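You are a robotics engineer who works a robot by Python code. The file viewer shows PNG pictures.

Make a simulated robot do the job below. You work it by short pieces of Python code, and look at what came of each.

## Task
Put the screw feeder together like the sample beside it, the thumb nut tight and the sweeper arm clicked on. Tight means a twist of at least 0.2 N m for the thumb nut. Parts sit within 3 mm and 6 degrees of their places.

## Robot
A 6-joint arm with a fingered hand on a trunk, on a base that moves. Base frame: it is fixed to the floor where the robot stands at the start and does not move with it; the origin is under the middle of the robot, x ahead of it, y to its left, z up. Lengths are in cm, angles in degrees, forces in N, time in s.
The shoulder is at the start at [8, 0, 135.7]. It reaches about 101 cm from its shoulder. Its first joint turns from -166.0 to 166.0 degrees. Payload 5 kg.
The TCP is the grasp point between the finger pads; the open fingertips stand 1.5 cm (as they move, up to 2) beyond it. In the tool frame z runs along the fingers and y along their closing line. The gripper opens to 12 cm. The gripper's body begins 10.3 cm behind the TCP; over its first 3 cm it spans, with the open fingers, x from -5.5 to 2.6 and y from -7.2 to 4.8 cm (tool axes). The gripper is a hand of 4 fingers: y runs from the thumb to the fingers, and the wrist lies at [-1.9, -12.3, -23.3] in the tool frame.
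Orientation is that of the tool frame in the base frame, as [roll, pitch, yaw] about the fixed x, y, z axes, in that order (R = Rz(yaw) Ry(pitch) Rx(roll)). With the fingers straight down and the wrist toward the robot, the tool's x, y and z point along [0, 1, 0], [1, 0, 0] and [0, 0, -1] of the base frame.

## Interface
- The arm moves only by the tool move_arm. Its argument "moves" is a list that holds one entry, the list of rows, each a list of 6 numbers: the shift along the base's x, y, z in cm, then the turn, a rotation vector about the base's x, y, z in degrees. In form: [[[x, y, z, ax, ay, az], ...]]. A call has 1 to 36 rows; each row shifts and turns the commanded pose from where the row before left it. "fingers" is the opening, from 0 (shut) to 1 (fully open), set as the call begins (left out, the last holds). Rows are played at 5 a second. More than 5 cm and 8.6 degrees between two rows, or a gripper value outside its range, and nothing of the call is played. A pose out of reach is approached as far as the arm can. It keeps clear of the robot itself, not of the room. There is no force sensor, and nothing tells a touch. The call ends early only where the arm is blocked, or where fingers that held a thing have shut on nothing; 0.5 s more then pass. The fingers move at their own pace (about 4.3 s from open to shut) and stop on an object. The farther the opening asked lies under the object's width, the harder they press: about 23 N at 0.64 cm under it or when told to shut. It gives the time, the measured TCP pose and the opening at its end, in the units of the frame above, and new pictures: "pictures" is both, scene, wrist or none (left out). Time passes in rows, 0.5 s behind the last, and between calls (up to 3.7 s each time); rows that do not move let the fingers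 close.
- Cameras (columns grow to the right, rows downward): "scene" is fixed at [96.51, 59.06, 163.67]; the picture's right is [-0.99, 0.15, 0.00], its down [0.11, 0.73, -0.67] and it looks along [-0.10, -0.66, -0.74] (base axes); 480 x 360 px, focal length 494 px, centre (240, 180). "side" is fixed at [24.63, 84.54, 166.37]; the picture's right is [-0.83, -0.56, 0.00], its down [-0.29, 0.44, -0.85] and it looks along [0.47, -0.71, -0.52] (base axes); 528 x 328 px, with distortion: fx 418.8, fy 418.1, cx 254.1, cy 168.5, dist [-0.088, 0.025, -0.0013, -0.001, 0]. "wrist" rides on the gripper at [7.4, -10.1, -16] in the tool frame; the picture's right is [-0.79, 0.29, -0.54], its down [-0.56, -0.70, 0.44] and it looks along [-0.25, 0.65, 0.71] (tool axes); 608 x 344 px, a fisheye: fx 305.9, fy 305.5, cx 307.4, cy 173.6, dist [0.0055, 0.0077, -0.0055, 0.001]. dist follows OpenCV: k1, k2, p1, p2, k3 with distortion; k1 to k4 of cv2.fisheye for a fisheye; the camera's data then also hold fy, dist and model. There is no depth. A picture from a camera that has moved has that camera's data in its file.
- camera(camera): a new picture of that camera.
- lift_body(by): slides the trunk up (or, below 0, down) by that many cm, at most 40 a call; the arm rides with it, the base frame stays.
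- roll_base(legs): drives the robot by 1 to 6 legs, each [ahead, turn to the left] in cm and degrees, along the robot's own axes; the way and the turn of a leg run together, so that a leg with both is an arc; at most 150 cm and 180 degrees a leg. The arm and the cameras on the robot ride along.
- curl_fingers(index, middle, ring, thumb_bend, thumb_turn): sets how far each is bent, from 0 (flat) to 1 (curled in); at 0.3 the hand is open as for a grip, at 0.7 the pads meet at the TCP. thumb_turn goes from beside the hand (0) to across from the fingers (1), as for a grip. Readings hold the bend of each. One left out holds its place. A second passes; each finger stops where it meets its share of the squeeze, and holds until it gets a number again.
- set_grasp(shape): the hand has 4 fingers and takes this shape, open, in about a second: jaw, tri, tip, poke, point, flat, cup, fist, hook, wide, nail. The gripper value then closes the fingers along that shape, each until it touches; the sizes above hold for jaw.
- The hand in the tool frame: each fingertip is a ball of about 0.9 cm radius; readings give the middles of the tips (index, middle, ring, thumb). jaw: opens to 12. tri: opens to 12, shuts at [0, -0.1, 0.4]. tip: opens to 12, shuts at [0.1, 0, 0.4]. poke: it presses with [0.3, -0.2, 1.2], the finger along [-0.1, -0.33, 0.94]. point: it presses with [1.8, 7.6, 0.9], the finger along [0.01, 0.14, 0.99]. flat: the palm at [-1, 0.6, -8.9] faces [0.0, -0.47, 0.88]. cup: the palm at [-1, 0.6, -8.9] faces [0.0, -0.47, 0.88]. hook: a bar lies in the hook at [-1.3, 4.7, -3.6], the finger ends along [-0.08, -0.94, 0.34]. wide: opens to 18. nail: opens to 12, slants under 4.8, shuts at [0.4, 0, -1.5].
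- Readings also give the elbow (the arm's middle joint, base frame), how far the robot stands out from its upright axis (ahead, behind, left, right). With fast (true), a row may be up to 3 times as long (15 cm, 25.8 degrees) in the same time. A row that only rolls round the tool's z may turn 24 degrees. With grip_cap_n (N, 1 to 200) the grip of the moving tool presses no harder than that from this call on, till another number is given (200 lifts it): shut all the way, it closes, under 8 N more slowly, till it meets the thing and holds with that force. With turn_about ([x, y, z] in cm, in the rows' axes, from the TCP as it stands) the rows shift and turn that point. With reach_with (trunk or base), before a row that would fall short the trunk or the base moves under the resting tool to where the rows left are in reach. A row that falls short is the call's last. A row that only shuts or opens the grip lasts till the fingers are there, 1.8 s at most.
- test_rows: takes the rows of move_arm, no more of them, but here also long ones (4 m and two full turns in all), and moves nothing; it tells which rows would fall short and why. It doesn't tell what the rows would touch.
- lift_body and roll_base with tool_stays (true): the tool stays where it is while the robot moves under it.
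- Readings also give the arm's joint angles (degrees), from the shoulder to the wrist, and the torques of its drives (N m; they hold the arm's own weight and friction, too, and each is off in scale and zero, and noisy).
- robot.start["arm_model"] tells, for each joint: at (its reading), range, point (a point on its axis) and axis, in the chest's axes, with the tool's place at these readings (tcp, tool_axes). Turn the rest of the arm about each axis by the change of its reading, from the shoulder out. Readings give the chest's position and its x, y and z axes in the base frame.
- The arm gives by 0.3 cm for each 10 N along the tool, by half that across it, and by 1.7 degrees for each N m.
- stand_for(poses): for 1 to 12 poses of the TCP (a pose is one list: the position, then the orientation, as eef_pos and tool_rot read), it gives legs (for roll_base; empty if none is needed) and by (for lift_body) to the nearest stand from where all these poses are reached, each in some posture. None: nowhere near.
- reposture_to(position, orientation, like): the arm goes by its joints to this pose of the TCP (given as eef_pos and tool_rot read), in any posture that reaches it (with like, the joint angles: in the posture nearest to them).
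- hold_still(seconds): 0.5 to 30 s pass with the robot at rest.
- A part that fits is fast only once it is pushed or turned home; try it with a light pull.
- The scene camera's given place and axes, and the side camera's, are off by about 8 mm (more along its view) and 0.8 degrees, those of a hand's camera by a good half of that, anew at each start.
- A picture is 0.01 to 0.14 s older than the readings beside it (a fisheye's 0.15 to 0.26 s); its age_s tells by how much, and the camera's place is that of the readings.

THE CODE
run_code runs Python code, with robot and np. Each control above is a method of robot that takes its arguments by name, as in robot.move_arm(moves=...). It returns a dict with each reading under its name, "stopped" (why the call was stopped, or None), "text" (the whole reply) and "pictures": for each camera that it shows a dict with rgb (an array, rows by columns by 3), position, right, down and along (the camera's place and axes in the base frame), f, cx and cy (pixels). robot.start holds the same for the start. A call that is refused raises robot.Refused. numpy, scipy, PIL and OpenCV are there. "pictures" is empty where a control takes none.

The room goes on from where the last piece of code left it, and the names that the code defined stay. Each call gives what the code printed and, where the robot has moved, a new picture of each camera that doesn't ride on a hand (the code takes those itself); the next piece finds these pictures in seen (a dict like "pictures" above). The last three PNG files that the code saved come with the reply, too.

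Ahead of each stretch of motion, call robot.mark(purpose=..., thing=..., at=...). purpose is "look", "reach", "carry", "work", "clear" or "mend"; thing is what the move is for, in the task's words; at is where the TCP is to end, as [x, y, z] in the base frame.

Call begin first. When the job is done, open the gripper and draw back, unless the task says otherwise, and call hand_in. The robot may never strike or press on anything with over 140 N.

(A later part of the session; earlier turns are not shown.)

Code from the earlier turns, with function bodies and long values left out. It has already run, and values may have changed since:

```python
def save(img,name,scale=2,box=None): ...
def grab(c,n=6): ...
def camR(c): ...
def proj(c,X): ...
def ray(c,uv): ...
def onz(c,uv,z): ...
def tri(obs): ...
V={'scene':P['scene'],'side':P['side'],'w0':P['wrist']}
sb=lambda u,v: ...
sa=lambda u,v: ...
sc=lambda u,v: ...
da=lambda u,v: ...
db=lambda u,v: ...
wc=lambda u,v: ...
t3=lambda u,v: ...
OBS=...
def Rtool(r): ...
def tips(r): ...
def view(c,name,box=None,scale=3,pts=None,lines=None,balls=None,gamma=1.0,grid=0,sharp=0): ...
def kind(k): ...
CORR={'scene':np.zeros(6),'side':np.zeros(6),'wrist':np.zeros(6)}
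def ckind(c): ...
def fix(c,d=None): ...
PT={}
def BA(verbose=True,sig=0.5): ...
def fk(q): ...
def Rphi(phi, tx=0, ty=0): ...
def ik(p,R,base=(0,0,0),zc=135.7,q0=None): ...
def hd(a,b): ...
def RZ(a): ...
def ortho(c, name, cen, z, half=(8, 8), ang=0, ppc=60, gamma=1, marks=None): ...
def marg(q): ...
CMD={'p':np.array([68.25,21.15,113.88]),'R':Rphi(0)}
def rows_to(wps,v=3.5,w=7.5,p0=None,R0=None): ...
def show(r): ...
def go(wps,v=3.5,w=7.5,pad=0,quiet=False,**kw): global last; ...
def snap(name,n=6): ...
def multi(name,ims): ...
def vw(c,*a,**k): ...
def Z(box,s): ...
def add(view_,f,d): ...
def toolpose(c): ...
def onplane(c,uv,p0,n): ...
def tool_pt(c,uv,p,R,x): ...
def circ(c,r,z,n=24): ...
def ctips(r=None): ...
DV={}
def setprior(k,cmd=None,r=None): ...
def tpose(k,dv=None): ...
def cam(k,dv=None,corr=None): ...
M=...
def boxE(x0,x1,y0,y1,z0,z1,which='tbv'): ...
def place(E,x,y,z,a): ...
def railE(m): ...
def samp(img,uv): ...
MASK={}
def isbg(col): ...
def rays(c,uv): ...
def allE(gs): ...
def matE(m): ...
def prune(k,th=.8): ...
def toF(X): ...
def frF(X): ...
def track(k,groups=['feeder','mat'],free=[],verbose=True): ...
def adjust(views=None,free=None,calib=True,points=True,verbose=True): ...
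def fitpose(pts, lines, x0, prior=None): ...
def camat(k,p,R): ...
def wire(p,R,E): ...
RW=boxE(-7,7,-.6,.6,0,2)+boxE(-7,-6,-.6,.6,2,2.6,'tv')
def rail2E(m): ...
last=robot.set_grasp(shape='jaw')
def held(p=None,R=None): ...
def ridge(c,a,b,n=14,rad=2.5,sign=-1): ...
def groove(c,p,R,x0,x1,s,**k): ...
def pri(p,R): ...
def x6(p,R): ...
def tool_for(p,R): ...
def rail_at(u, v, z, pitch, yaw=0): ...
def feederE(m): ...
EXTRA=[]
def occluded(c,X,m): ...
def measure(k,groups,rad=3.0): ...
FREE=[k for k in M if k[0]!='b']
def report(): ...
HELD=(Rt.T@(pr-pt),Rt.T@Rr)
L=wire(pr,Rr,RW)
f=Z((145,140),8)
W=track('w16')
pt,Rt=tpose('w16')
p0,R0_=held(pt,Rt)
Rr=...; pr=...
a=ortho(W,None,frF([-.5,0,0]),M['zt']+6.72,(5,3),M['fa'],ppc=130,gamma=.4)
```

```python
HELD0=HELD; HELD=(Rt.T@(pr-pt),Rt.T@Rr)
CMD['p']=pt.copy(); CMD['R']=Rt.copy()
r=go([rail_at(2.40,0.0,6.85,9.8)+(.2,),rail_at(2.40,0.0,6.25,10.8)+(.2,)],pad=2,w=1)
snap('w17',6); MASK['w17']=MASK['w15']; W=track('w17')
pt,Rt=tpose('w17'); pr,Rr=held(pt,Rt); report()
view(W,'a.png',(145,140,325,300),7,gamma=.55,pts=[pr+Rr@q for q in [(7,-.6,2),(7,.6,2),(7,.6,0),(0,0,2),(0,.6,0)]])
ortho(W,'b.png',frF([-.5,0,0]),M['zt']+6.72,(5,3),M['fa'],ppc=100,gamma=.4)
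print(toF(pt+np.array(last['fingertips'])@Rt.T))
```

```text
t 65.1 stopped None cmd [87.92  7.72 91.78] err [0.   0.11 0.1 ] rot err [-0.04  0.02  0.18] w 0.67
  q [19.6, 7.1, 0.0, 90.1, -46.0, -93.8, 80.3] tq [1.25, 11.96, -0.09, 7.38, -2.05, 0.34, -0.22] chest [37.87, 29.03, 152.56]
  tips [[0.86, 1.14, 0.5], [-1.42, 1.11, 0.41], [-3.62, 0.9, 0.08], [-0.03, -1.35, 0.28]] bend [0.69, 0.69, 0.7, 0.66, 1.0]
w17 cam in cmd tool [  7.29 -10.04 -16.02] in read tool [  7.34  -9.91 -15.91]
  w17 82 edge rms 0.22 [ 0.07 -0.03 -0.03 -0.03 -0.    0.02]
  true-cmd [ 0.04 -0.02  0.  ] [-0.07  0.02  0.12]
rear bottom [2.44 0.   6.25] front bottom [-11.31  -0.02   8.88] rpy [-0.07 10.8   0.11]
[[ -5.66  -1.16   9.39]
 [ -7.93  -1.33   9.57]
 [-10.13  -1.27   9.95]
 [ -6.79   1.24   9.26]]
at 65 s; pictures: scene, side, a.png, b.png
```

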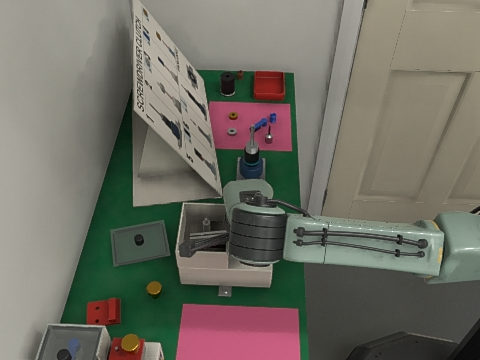

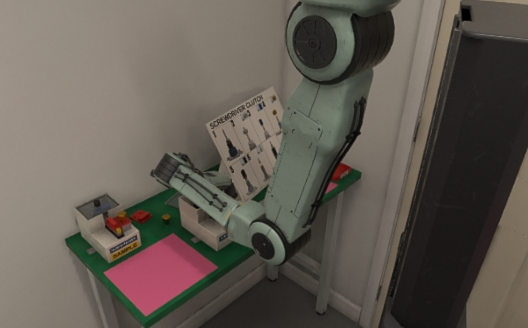

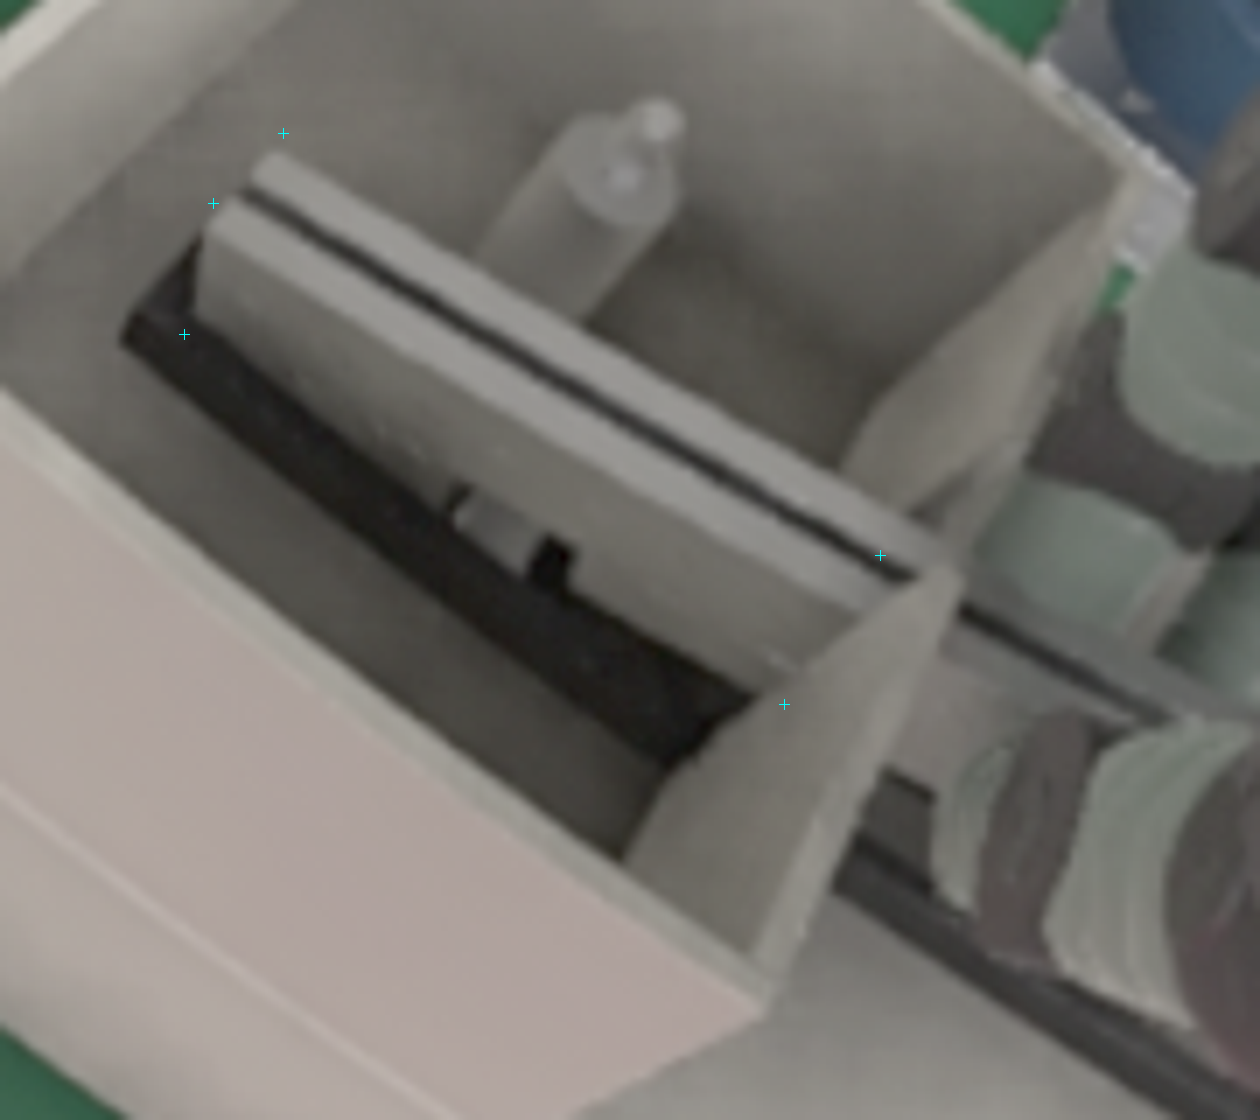

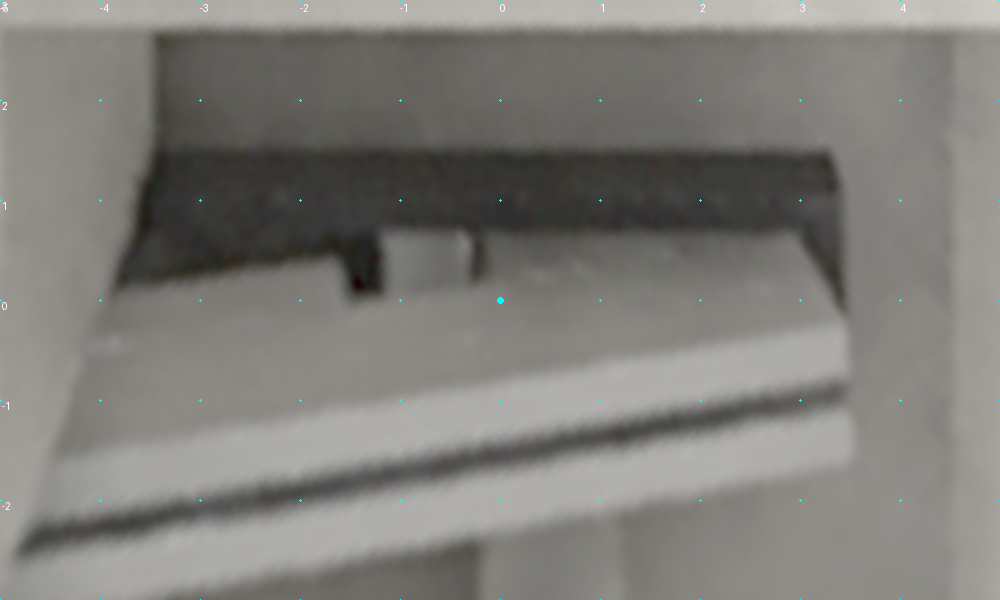

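```python
add('w16',Z((145,140),8),{'post':(739,140),'ped':(697,196)}); add('w15',Z((145,140),8),{'ped':(651,258)}); add('w17',Z((145,140),7),{'post':(659,121),'ped':(622,169)}); add('w13',Z((60,60),4.5),{'ped':(424,127)}); add('w2',Z((70,15),7),{'ped':(904,527)})
CMD['p']=pt.copy(); CMD['R']=Rt.copy()
U=RZ(M['fa'])[:,0]; Vv=RZ(M['fa'])[:,1]
r=go([(CMD['p']+.08*U+[0,0,-.18],None,.1)])
robot.mark(purpose='clear',thing='rail',at=list(CMD['p']+[0,0,6]))
r=go([],pad=2,fingers=0.17)
snap('w18',6); MASK['w18']=[(165,195),(180,158),(320,235),(280,290)]; W=track('w18')
L=wire(frF([-4.465,0,5.95]),RZ(M['fa']),RW)
view(W,'a.png',(145,140,345,344),6,gamma=.55,lines=L)
multi('b.png',[vw(fix(grab('scene',2)),(175,200,285,270),8,gamma=.6),vw(fix(grab('side',2)),(175,180,250,250),8,gamma=.6)])
```

```text
t 65.7 stopped None cmd [88.03  7.69 91.61] err [0.05 0.07 0.01] rot err [ 0.02 -0.1   0.06] w 0.67
  q [19.6, 7.1, 0.0, 89.8, -46.0, -93.5, 80.6] tq [1.9, 11.38, 0.34, 6.79, -1.89, 0.51, -0.13] chest [37.85, 29.03, 152.56]
  tips [[0.86, 1.14, 0.5], [-1.42, 1.11, 0.41], [-3.62, 0.9, 0.08], [-0.03, -1.35, 0.28]] bend [0.69, 0.69, 0.7, 0.66, 1.0]
t 67.4 stopped None cmd [88.03  7.69 91.61] err [ 0.05  0.1  -0.03] rot err [ 0.02 -0.1   0.06] w 2.3
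  q [19.6, 7.0, 0.0, 89.7, -46.0, -93.4, 80.7] tq [1.28, 10.75, 0.41, 6.64, -1.81, 0.36, -0.28] chest [37.84, 29.04, 152.56]
  tips [[0.78, 2.11, 0.52], [-1.5, 1.89, 0.39], [-3.6, 2.04, 0.04], [0.04, -1.95, 0.31]] bend [0.62, 0.64, 0.63, 0.63, 1.0]
w18 cam in cmd tool [  7.16 -10.2  -15.98] in read tool [  7.16 -10.09 -15.97]
  w18 73 edge rms 0.21 [-0.01 -0.02  0.02  0.02  0.01 -0.05]
  true-cmd [-0.06  0.04  0.  ] [ 0.   -0.02 -0.01]
at 67 s; pictures: scene, side, a.png, b.png
```

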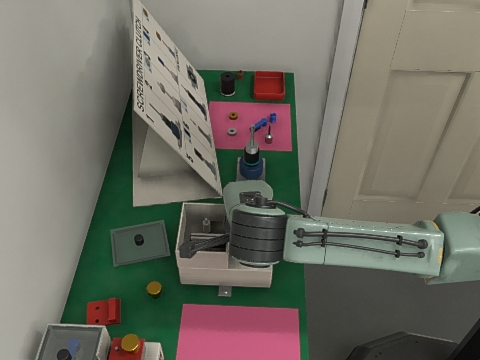

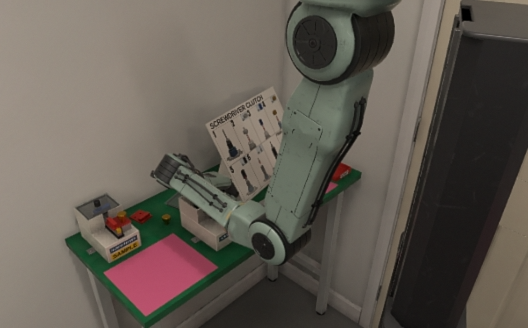

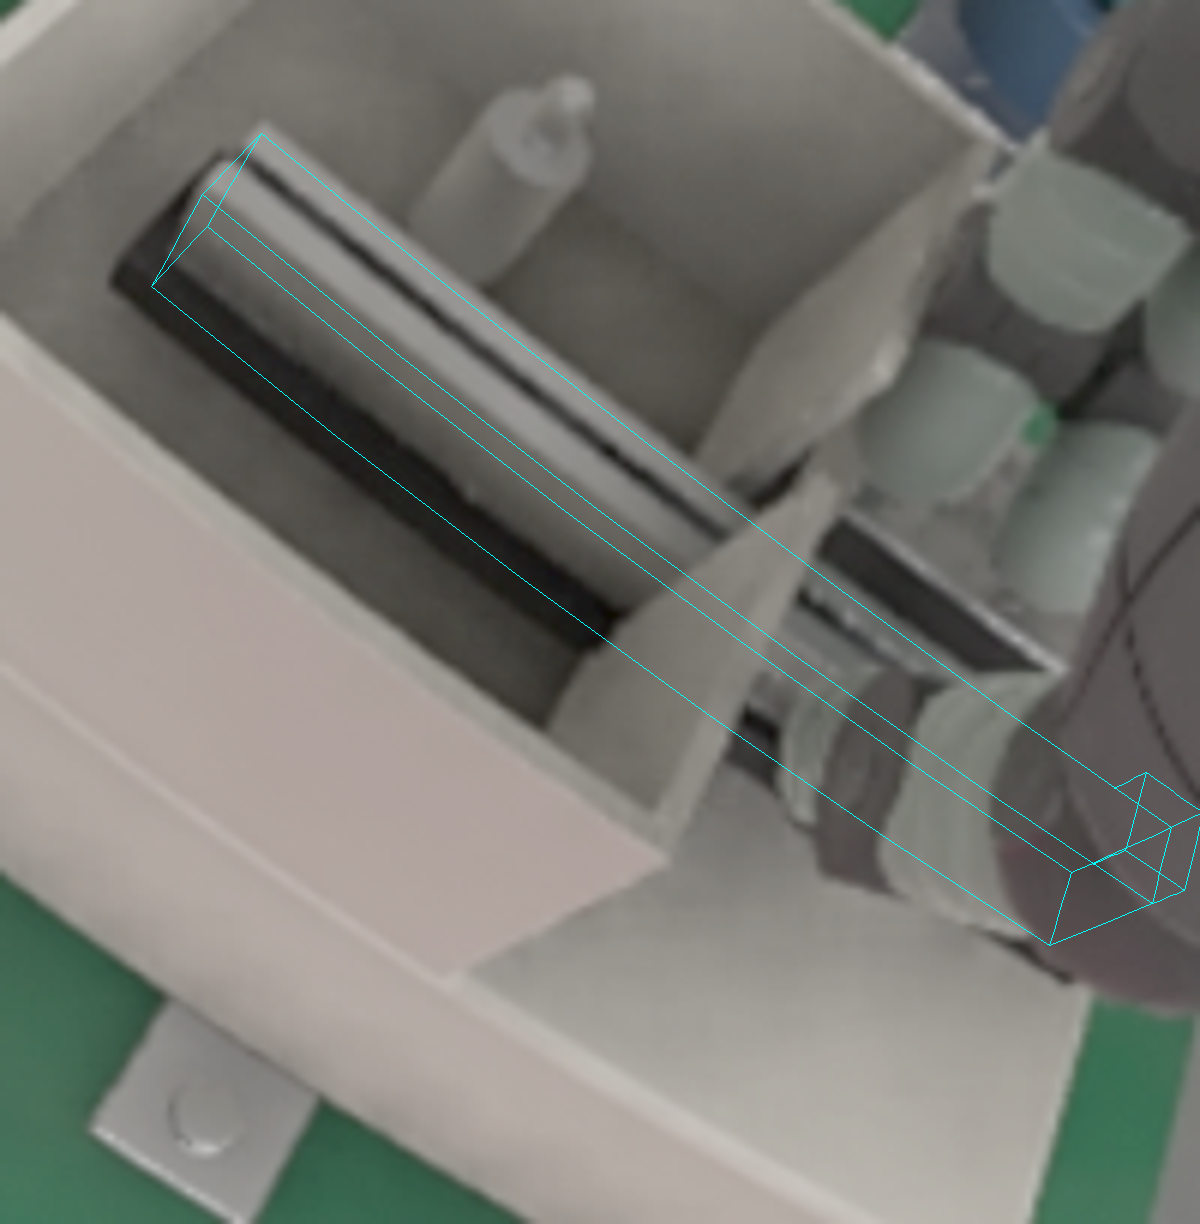

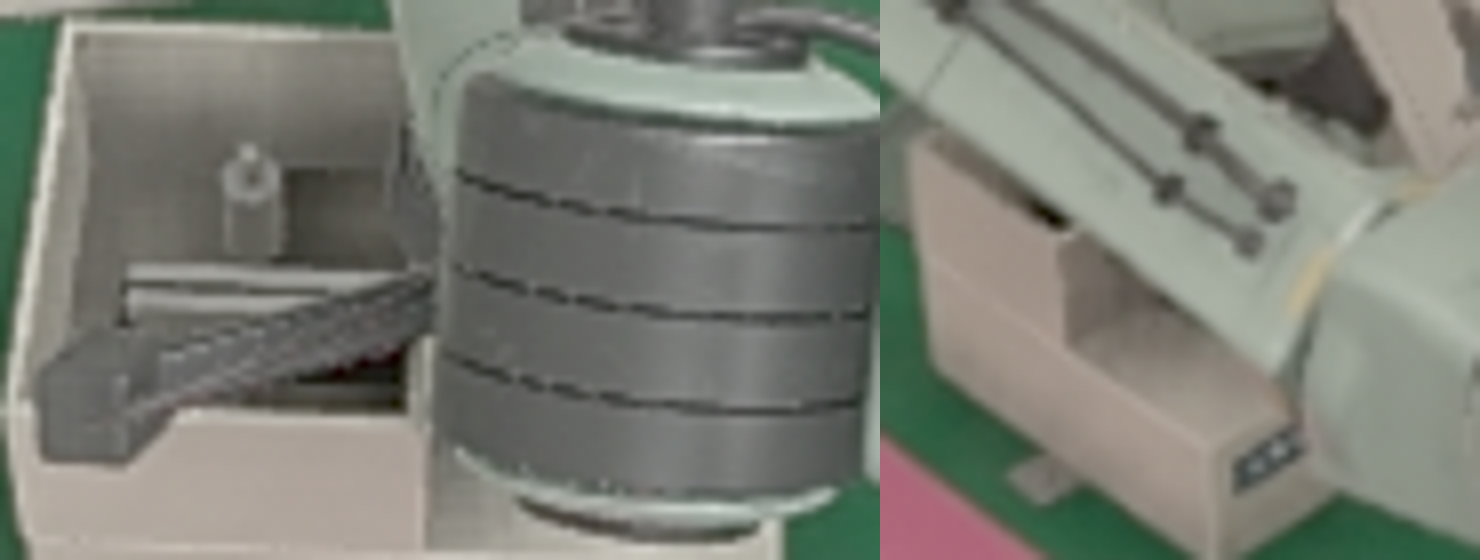

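```python
pt,Rt=tpose('w18'); CMD['p']=pt.copy(); CMD['R']=Rt.copy()
robot.mark(purpose='reach',thing='red hold-down plate',at=[112.1,15.3,84])
r=go([(CMD['p']+[-.2,0,1.5],None,1.5),(CMD['p']+[-.2,0,4.5],None,3),([93,9.5,98.5],Rphi(-72,-3)),([106,13.5,97.5],Rphi(-20,-3)),([110.8,14.8,93],Rphi(-3,-3)),([111.8,15.2,89],Rphi(1,-3),2)],pad=2,fingers=0.25)
RAILBOX=(-11.6,2.7,-.75,.75,0,8.1); EXTRA.append(RAILBOX)
snap('w19',6); W=track('w19'); V['scene19']=grab('scene',2); V['side19']=grab('side',2)
view(W,'a.png',scale=2.5,gamma=.7,lines=allE(['feeder','mat']),pts=[PT[k] for k in ['hole1','hole2','nut','snut','stab','s_bot_fr']])
L=wire(frF([-4.465,0,5.95]),RZ(M['fa']),RW)
multi('b.png',[vw(cam('scene19'),(175,200,285,270),8,gamma=.6,lines=L),vw(cam('side19'),(175,180,250,250),8,gamma=.6,lines=L)])
view(W,'c.png',(220,170,350,300),9,gamma=.7)
```

```text
t 72.1 stopped None cmd [111.8  15.2  89. ] err [0.03 0.05 0.05] rot err [-0.1  0.3 -0.2] w 3.08
  q [28.7, 26.7, 0.0, 59.2, 16.2, -49.0, -25.9] tq [1.12, 18.12, 0.68, 7.47, 0.64, 1.39, -0.2] chest [37.81, 29.04, 152.56]
  tips [[0.85, 2.35, 0.45], [-1.37, 2.47, 0.43], [-3.62, 2.46, 0.06], [0.03, -2.46, 0.32]] bend [0.6, 0.6, 0.6, 0.59, 1.0]
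w19 cam in cmd tool [  7.3  -10.05 -16.11] in read tool [  7.19 -10.2  -16.02]
  w19 19 edge rms 0.06 [ 0.04 -0.01 -0.   -0.   -0.01  0.02]
  true-cmd [ 0.04 -0.04  0.04] [-0.1   0.15 -0.08]
at 72 s; pictures: scene, side, a.png, b.png, c.png
```

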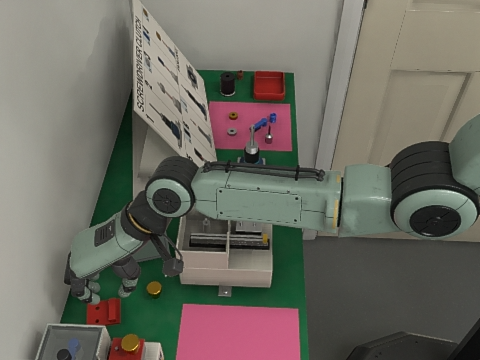

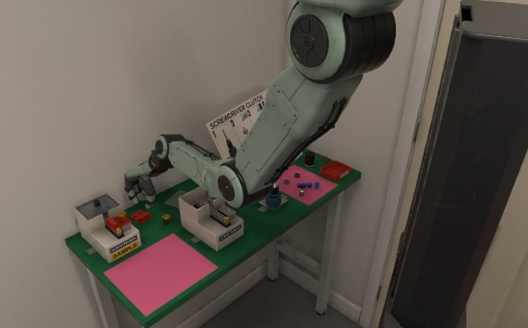

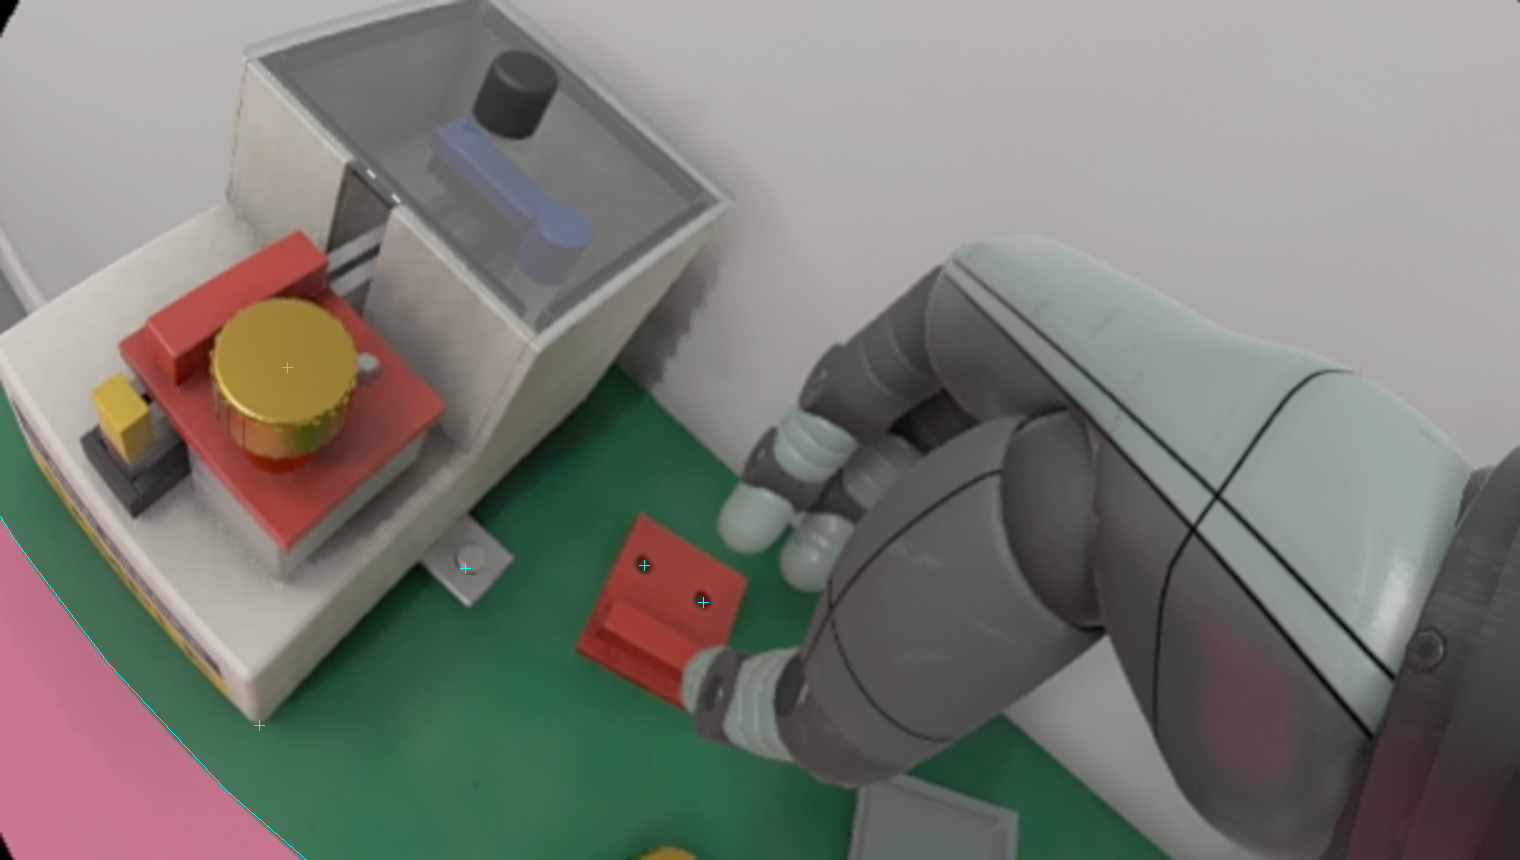

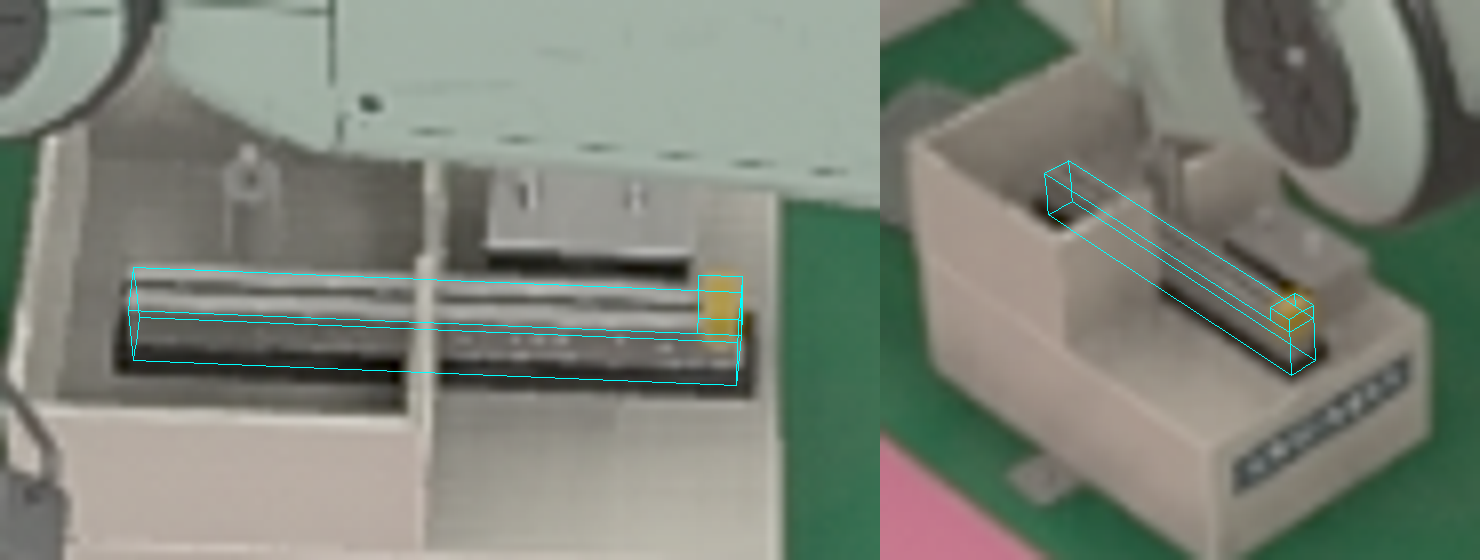

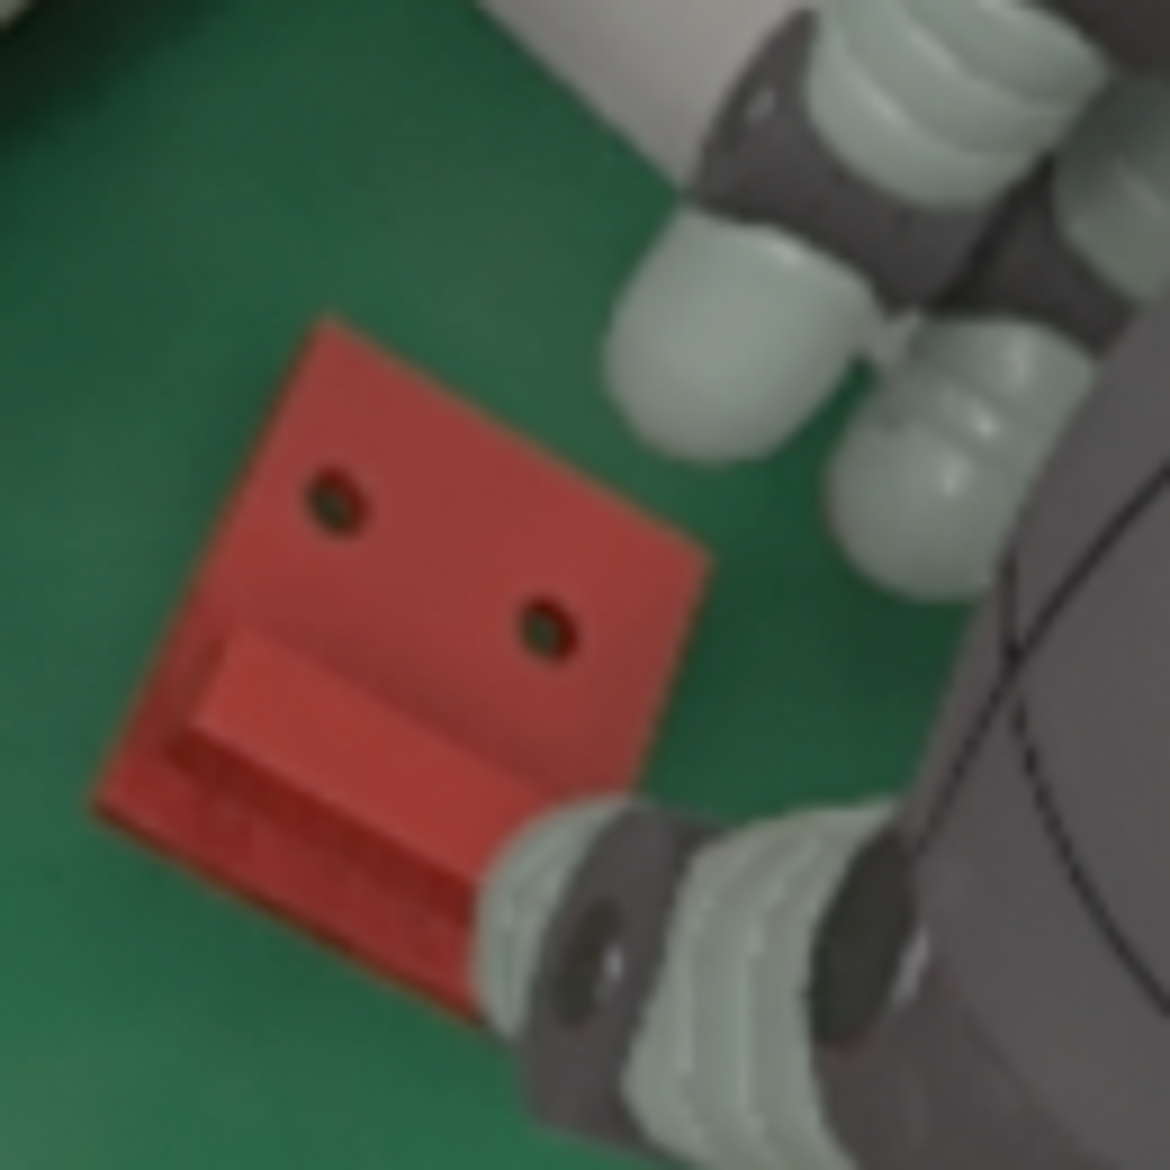

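```python
f=Z((220,170),9)
add('w19',f,{'hole2':(336,502),'hole1':(549,630),'pc_a':(327,311),'pc_b':(716,555),'pc_d':(88,801),'rib_a':(242,622),'rib_d':(186,724)})
add('scene',sc,{'pc_b':(578,325),'pc_d':(910,520),'rib_a':(787,497),'rib_d':(857,487)})
add('w2',Z((70,15),7),{'pc_b':(817,64)})
add('w0',wc,{'pc_a':(1022,863),'pc_b':(1200,985)})
add('w19',Z((0,0),2.5),{'snut':(284,360),'stab':(471,558),'lid3':(1020,814)}); add('w14',Z((0,0),2.5),{'lid3':(64,404),'lid4':(288,514),'knob':(217,355)}); add('scene',sb,{'lid3':(108,614),'lid4':(567,523),'knob':(309,381)})
adjust(free=FREE,verbose=False)
for k in ['hole1','hole2','pc_a','pc_b','pc_d','rib_a','rib_d','snut','nut','lid1','lid2','lid3','lid4','knob']: print(k,PT[k])
for k in ['stud','dowel','post','ped']: print(k,toF(PT[k]))
print(M['zt'],DV['w19'],CORR['wrist'])
W=cam('w19')
view(W,'a.png',(20,80,200,245),8,gamma=.8); view(W,'b.png',(90,0,300,150),7,gamma=.8)
```

```text
hole1 [114.95  14.28  82.48]
hole2 [114.86  16.81  82.56]
pc_a [116.91  17.69  82.23]
pc_b [116.84  12.83  82.42]
pc_d [110.62  17.79  82.93]
rib_a [112.67  17.35  83.47]
rib_d [111.4   17.46  83.69]
snut [107.31  26.66  93.53]
nut [104.56  12.77  84.81]
lid1 [102.37  -4.1   82.69]
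lid2 [113.23  -2.94  82.79]
lid3 [106.21  11.35  95.33]
lid4 [101.38   4.48  82.11]
knob [107.35   0.91  84.36]
stud [-9.02 -2.73  9.56]
dowel [-6.48 -2.78  9.18]
post [ 0.04 -2.94  9.34]
ped [ 0.04 -2.92  8.43]
82.05427853731112 [-0.01 -0.03 -0.12 -0.   -0.13  0.02] [ 0.49 -0.3  -0.15 -0.03 -0.06  0.78]
at 72 s; pictures: a.png, b.png
```

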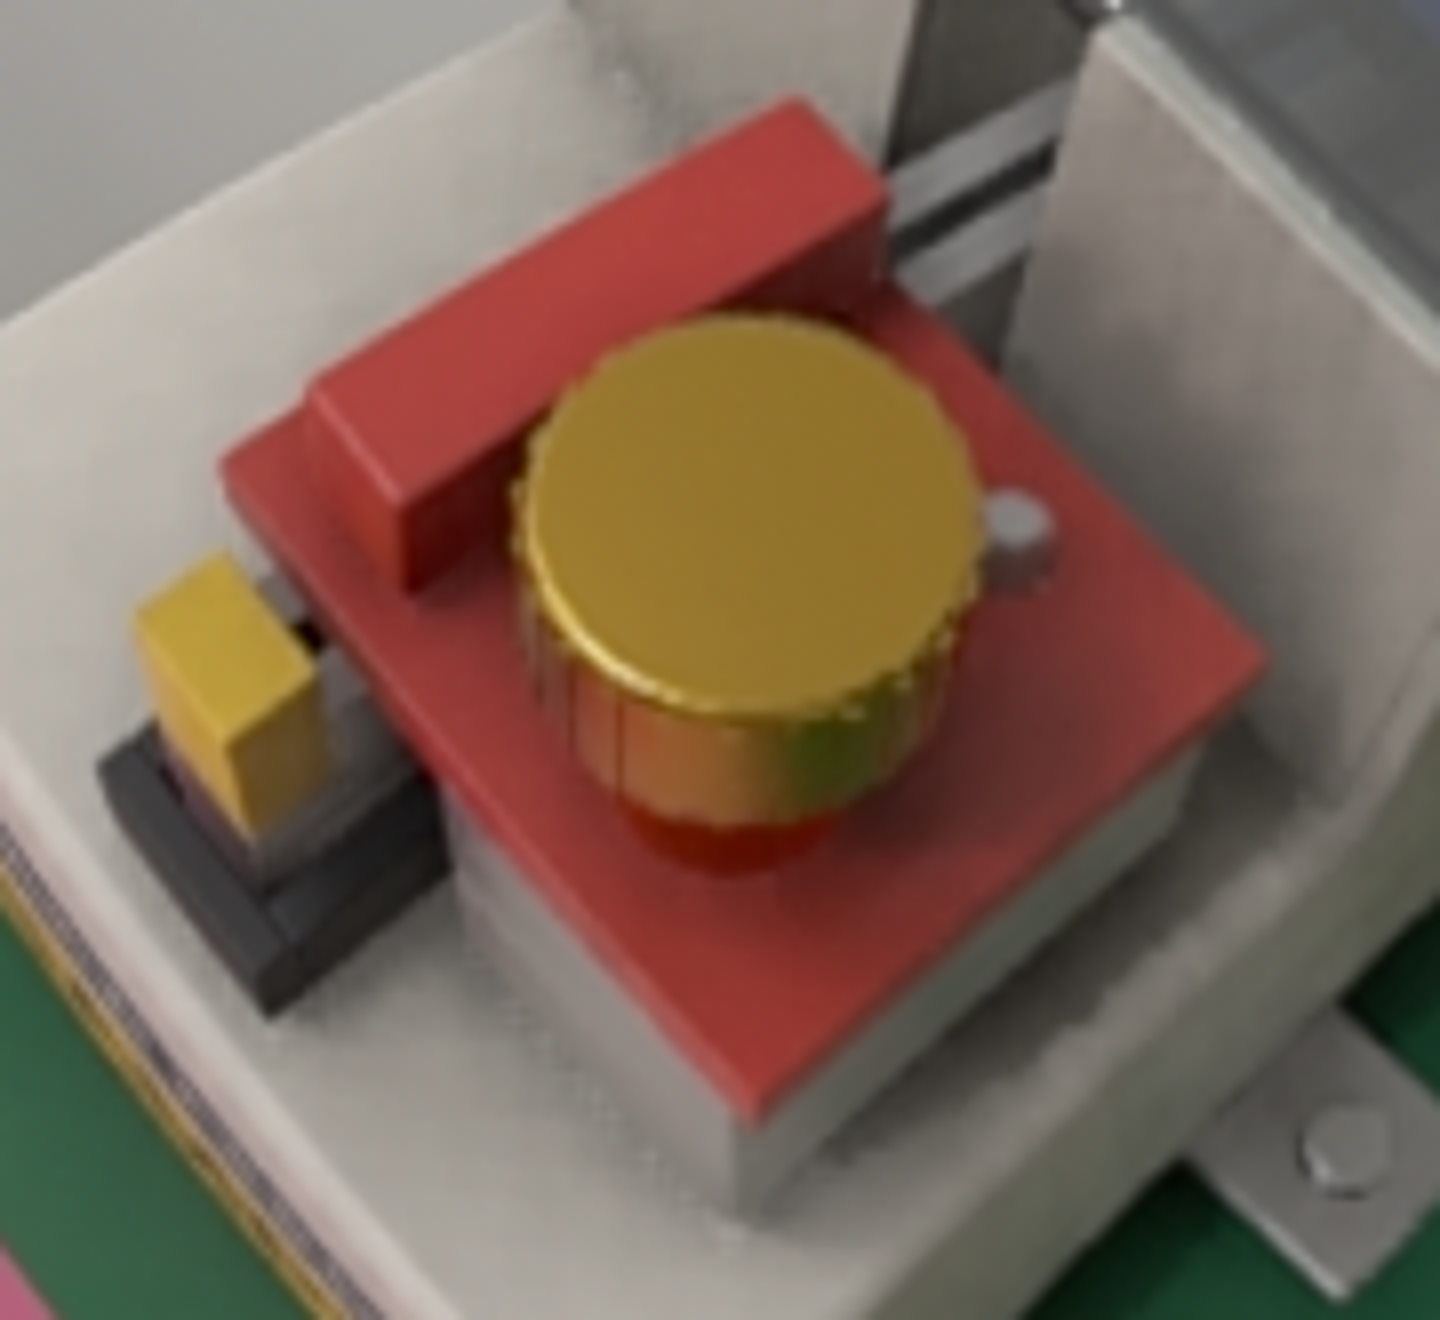

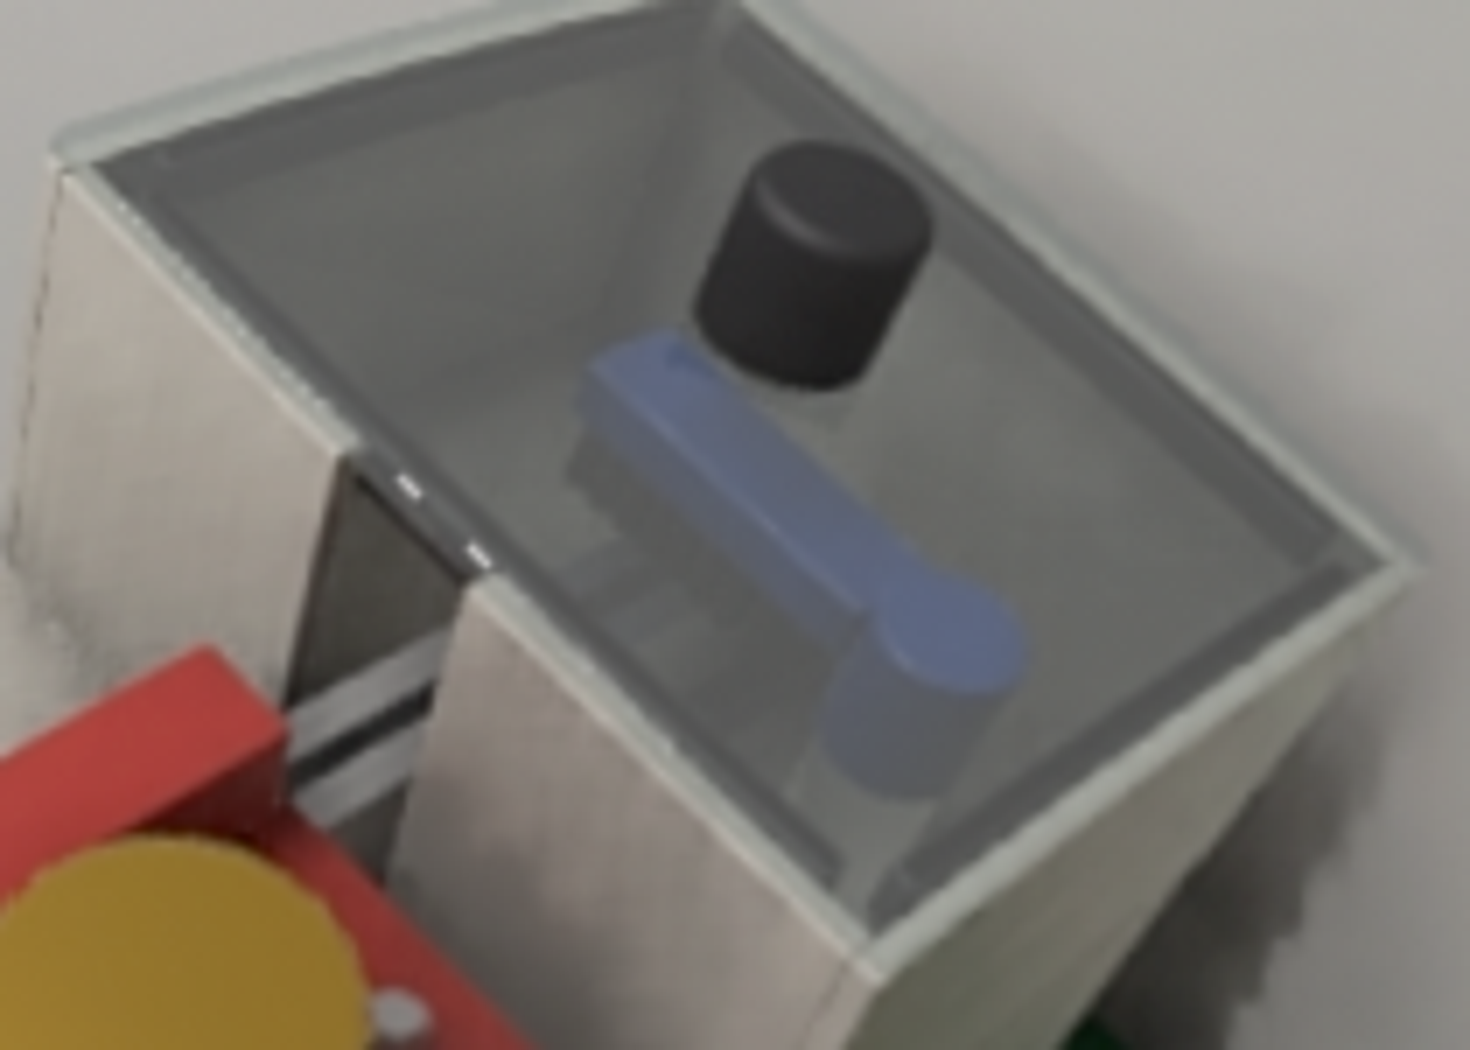

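```python
OBS['lid2']['w19']=OBS['lid3'].pop('w19'); del OBS['pc_d'],OBS['pc_a'],OBS['stab']
adjust(free=FREE,verbose=False); W=cam('w19'); print(DV['w19'],tpose('w19')[0]-CMD['p'])
fa_=Z((20,80),8); fb=Z((90,0),7); fc=Z((0,0),2.5)
ps,Rs=fitpose([(W,(-4.5,5.5,11),fb(50,170),1),(W,(-4.5,-5.5,11),fb(872,985),1),(W,(4.5,-5.5,11),fb(1415,582),1),(W,(-11.87,1.02,6.72),fa_(95,762),.7),(W,(-11.87,-1.02,6.72),fa_(262,942),.7),(W,(-11.87,-1.02,5.95),fa_(274,1020),.7),(W,(-4.5,.9,11),fb(340,460),1),(W,(-4.5,-.9,11),fb(467,588),1),(W,(-4.5,-5.5,6),fc(470,458),1.5),(W,(-12.45,-5.5,0),fc(258,724),1.5),(W,(4.5,-5.5,0),fc(586,398),1)],[],[116.7,27.7,82,0,0,-10.6])
def inS(uv,z): return (onplane(W,uv,ps+Rs[:,2]*z,Rs[:,2])-ps)@Rs
def inSv(uv,ax,v): return (onplane(W,uv,ps+Rs[:,ax]*v,Rs[:,ax])-ps)@Rs
print('plate',[inS(fa_(*uv),8.62) for uv in [(218,460),(755,1108),(1272,655)]])
b=inS(fa_(412,594),8.62); print('rib base',b,inSv(fa_(404,505),1,b[1]))
print('rib top',[inS(fa_(*uv),9.75) for uv in [(404,505),(308,384),(797,92),(893,198)]])
print('dowel',inS(fa_(1020,519),9.2)); print('nut',inS(fa_(753,518),11.45),(PT['snut']-ps)@Rs,[inS(fa_(*uv),11.4) for uv in [(520,520),(985,515),(755,312),(745,722)]])
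q=inS(fa_(745,726),11.4); print('head bottom',inSv(fa_(728,828),1,q[1]))
print('block',inSv(fa_(738,1222),2,6.0))
print('hub',inSv(fb(953,634),0,0.0),inSv(fb(953,634),1,-2.9))
print('arm',[inS(fb(*uv),10) for uv in [(590,367),(672,322),(858,603),(935,572),(878,625),(1030,650)]])
print('knob',inSv(fb(843,203),0,0),inSv(fb(780,325),0,0),inS(fb(750,185),12.8),inS(fb(935,228),12.8))
f=Z((220,170),9)
h1=onz(W,f(549,630),M['zt']+.35); h2=onz(W,f(336,502),M['zt']+.35); ha=hd(h1,h2); print(h1,h2,ha,np.linalg.norm(h1-h2))
pa,pb,pd=[onz(W,f(*uv),M['zt']+.35) for uv in [(327,311),(716,555),(88,801)]]; print(hd(pb,pa),hd(pa,pd))
print([(q-h1)@RZ(91) for q in [pa,pb,pd,h2]+[onz(W,f(*uv),M['zt']+1.5) for uv in [(242,622),(186,724),(545,795),(480,886)]]+[onz(W,f(*uv),M['zt']+.35) for uv in [(521,612),(578,648),(307,483),(366,522)]]])
```

```text
[-0.   -0.04 -0.05  0.02 -0.01  0.07] [ 0.   -0.07 -0.01]
pose [116.77  27.84  81.77  -0.1    0.4  -10.85] sd [0.05 0.07 0.06 0.36 0.34 0.24] 
 res [-0.5 -1.2 -0.3 -0.2 -0.  -0.3  1.8 -1.8 -0.3  3.6  0.2 -2.  -1.2 -0.6 -0.1  0.5  0.9  1.2 -0.2  0.3 -0.6  1.1]
plate [array([-10.39,   1.24,   8.62]), array([-10.39,  -4.65,   8.62]), array([-5.43, -4.58,  8.62])]
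rib base [-9.88 -0.48  8.62] [-9.88 -0.48  9.62]
rib top [array([-9.93, -0.56,  9.75]), array([-9.94,  0.59,  9.75]), array([-5.74,  0.66,  9.75]), array([-5.76, -0.53,  9.75])]
dowel [-6.46 -2.88  9.2 ]
nut [-8.99 -2.86 11.45] [-9.12 -2.95 11.71] [array([-10.03,  -2.03,  11.4 ]), array([-7.88, -3.63, 11.4 ]), array([-8.08, -1.72, 11.4 ]), array([-9.81, -3.79, 11.4 ])]
head bottom [-9.9  -3.81 10.36]
block [-10.32  -4.47   6.  ]
hub [ 0.   -3.05 10.05] [ 0.4 -2.9  9.7]
arm [array([-0.64,  1.46, 10.  ]), array([ 0.64,  1.61, 10.  ]), array([-0.51, -2.26, 10.  ]), array([ 0.54, -2.37, 10.  ]), array([-0.54, -2.56, 10.  ]), array([ 0.63, -3.58, 10.  ])]
knob [ 0.   -0.02 12.89] [ 0.    0.03 11.4 ] [-0.57  0.6  12.8 ] [ 0.78 -0.56 12.8 ]
[115.02  14.24  82.4 ] [114.97  16.77  82.4 ] 91.16781952901412 2.534355101748933
90.87147842522522 -179.68488610093644
[array([ 3.43, -1.87,  0.  ]), array([-1.45, -1.85,  0.  ]), array([3.5 , 4.09, 0.  ]), array([2.53, 0.01, 0.  ]), array([3.16, 2.31, 1.15]), array([3.24, 3.48, 1.15]), array([-0.12,  2.28,  1.15]), array([0.17, 3.43, 1.15]), array([ 0.34, -0.01,  0.  ]), array([-0.36,  0.01,  0.  ]), array([ 2.88, -0.  ,  0.  ]), array([2.18, 0.02, 0.  ])]
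at 72 s; pictures: none, as the robot has not moved
```

```python
pt,Rt=tpose('w19'); CMD['p']=pt.copy(); CMD['R']=Rt.copy()
PL0=np.array([h1[0],h1[1],M['zt']]); PLA=90.9
G=PL0+RZ(PLA)@[.85,2.85,1.68]; RG_=Rphi(PLA-90,-3,-2); print(G)
r=go([(G+[0,0,1.2],RG_,1.5),(G,RG_,.6)],pad=1,fingers=.2)
snap('w20',3); W20=track('w20',['mat'])
r=go([],pad=3,fingers=0,grip_cap_n=16)
snap('w21',6); W=track('w21',['mat'])
PW=boxE(-1.45,3.48,-1.85,4.08,0,.35,'t')+boxE(-.97,3.22,2.3,3.48,.35,1.48,'t')
def plw(p,R): return wire(p,R,PW)+[circ((x,0),.34,.35)@R.T+p for x in (0,2.53)]
multi('a.png',[vw(c,(240,170,340,290),8,gamma=.7,lines=plw(PL0,RZ(PLA))) for c in (W20,W)])
```

```text
[112.16  15.04  83.73]
t 73.4 stopped None cmd [112.16  15.04  83.73] err [0.   0.04 0.27] rot err [ 0.   -0.2   0.01] w 2.35
  q [27.9, 29.8, 0.0, 44.9, 17.6, -36.9, -29.8] tq [1.65, 17.17, 0.39, 5.95, 0.47, 0.88, -0.29] chest [37.82, 29.03, 152.56]
  tips [[0.79, 2.03, 0.52], [-1.38, 2.15, 0.46], [-3.48, 2.19, -0.05], [0.0, -2.26, 0.38]] bend [0.63, 0.62, 0.62, 0.62, 1.0]
w20 cam in cmd tool [  7.38 -10.29 -16.16] in read tool [  7.36 -10.25 -15.92]
  w20 13 edge rms 0.07 [-0.03  0.01  0.    0.    0.    0.05]
  true-cmd [-0.07  0.02  0.13] [ 0.05 -0.16  0.05]
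t 75.1 stopped None cmd [112.16  15.04  83.73] err [0.   0.13 0.26] rot err [ 0.01 -0.4   0.01] w 0.42
  q [28.0, 29.7, 0.0, 45.2, 17.6, -36.9, -29.8] tq [0.97, 16.23, 0.45, 5.03, 0.39, 0.51, -0.28] chest [37.81, 29.02, 152.56]
  tips [[0.77, 1.21, 0.46], [-1.33, 1.21, 0.55], [-3.6, 0.57, 0.04], [-0.06, -1.31, 0.34]] bend [0.68, 0.68, 0.71, 0.68, 1.0]
w21 cam in cmd tool [  7.31 -10.12 -16.16] in read tool [  7.19 -10.03 -15.96]
  w21 13 edge rms 0.06 [-0.07  0.01  0.    0.    0.    0.04]
  true-cmd [-0.04  0.03  0.14] [ 0.01 -0.29  0.05]
at 75 s; pictures: scene, side, a.png
```

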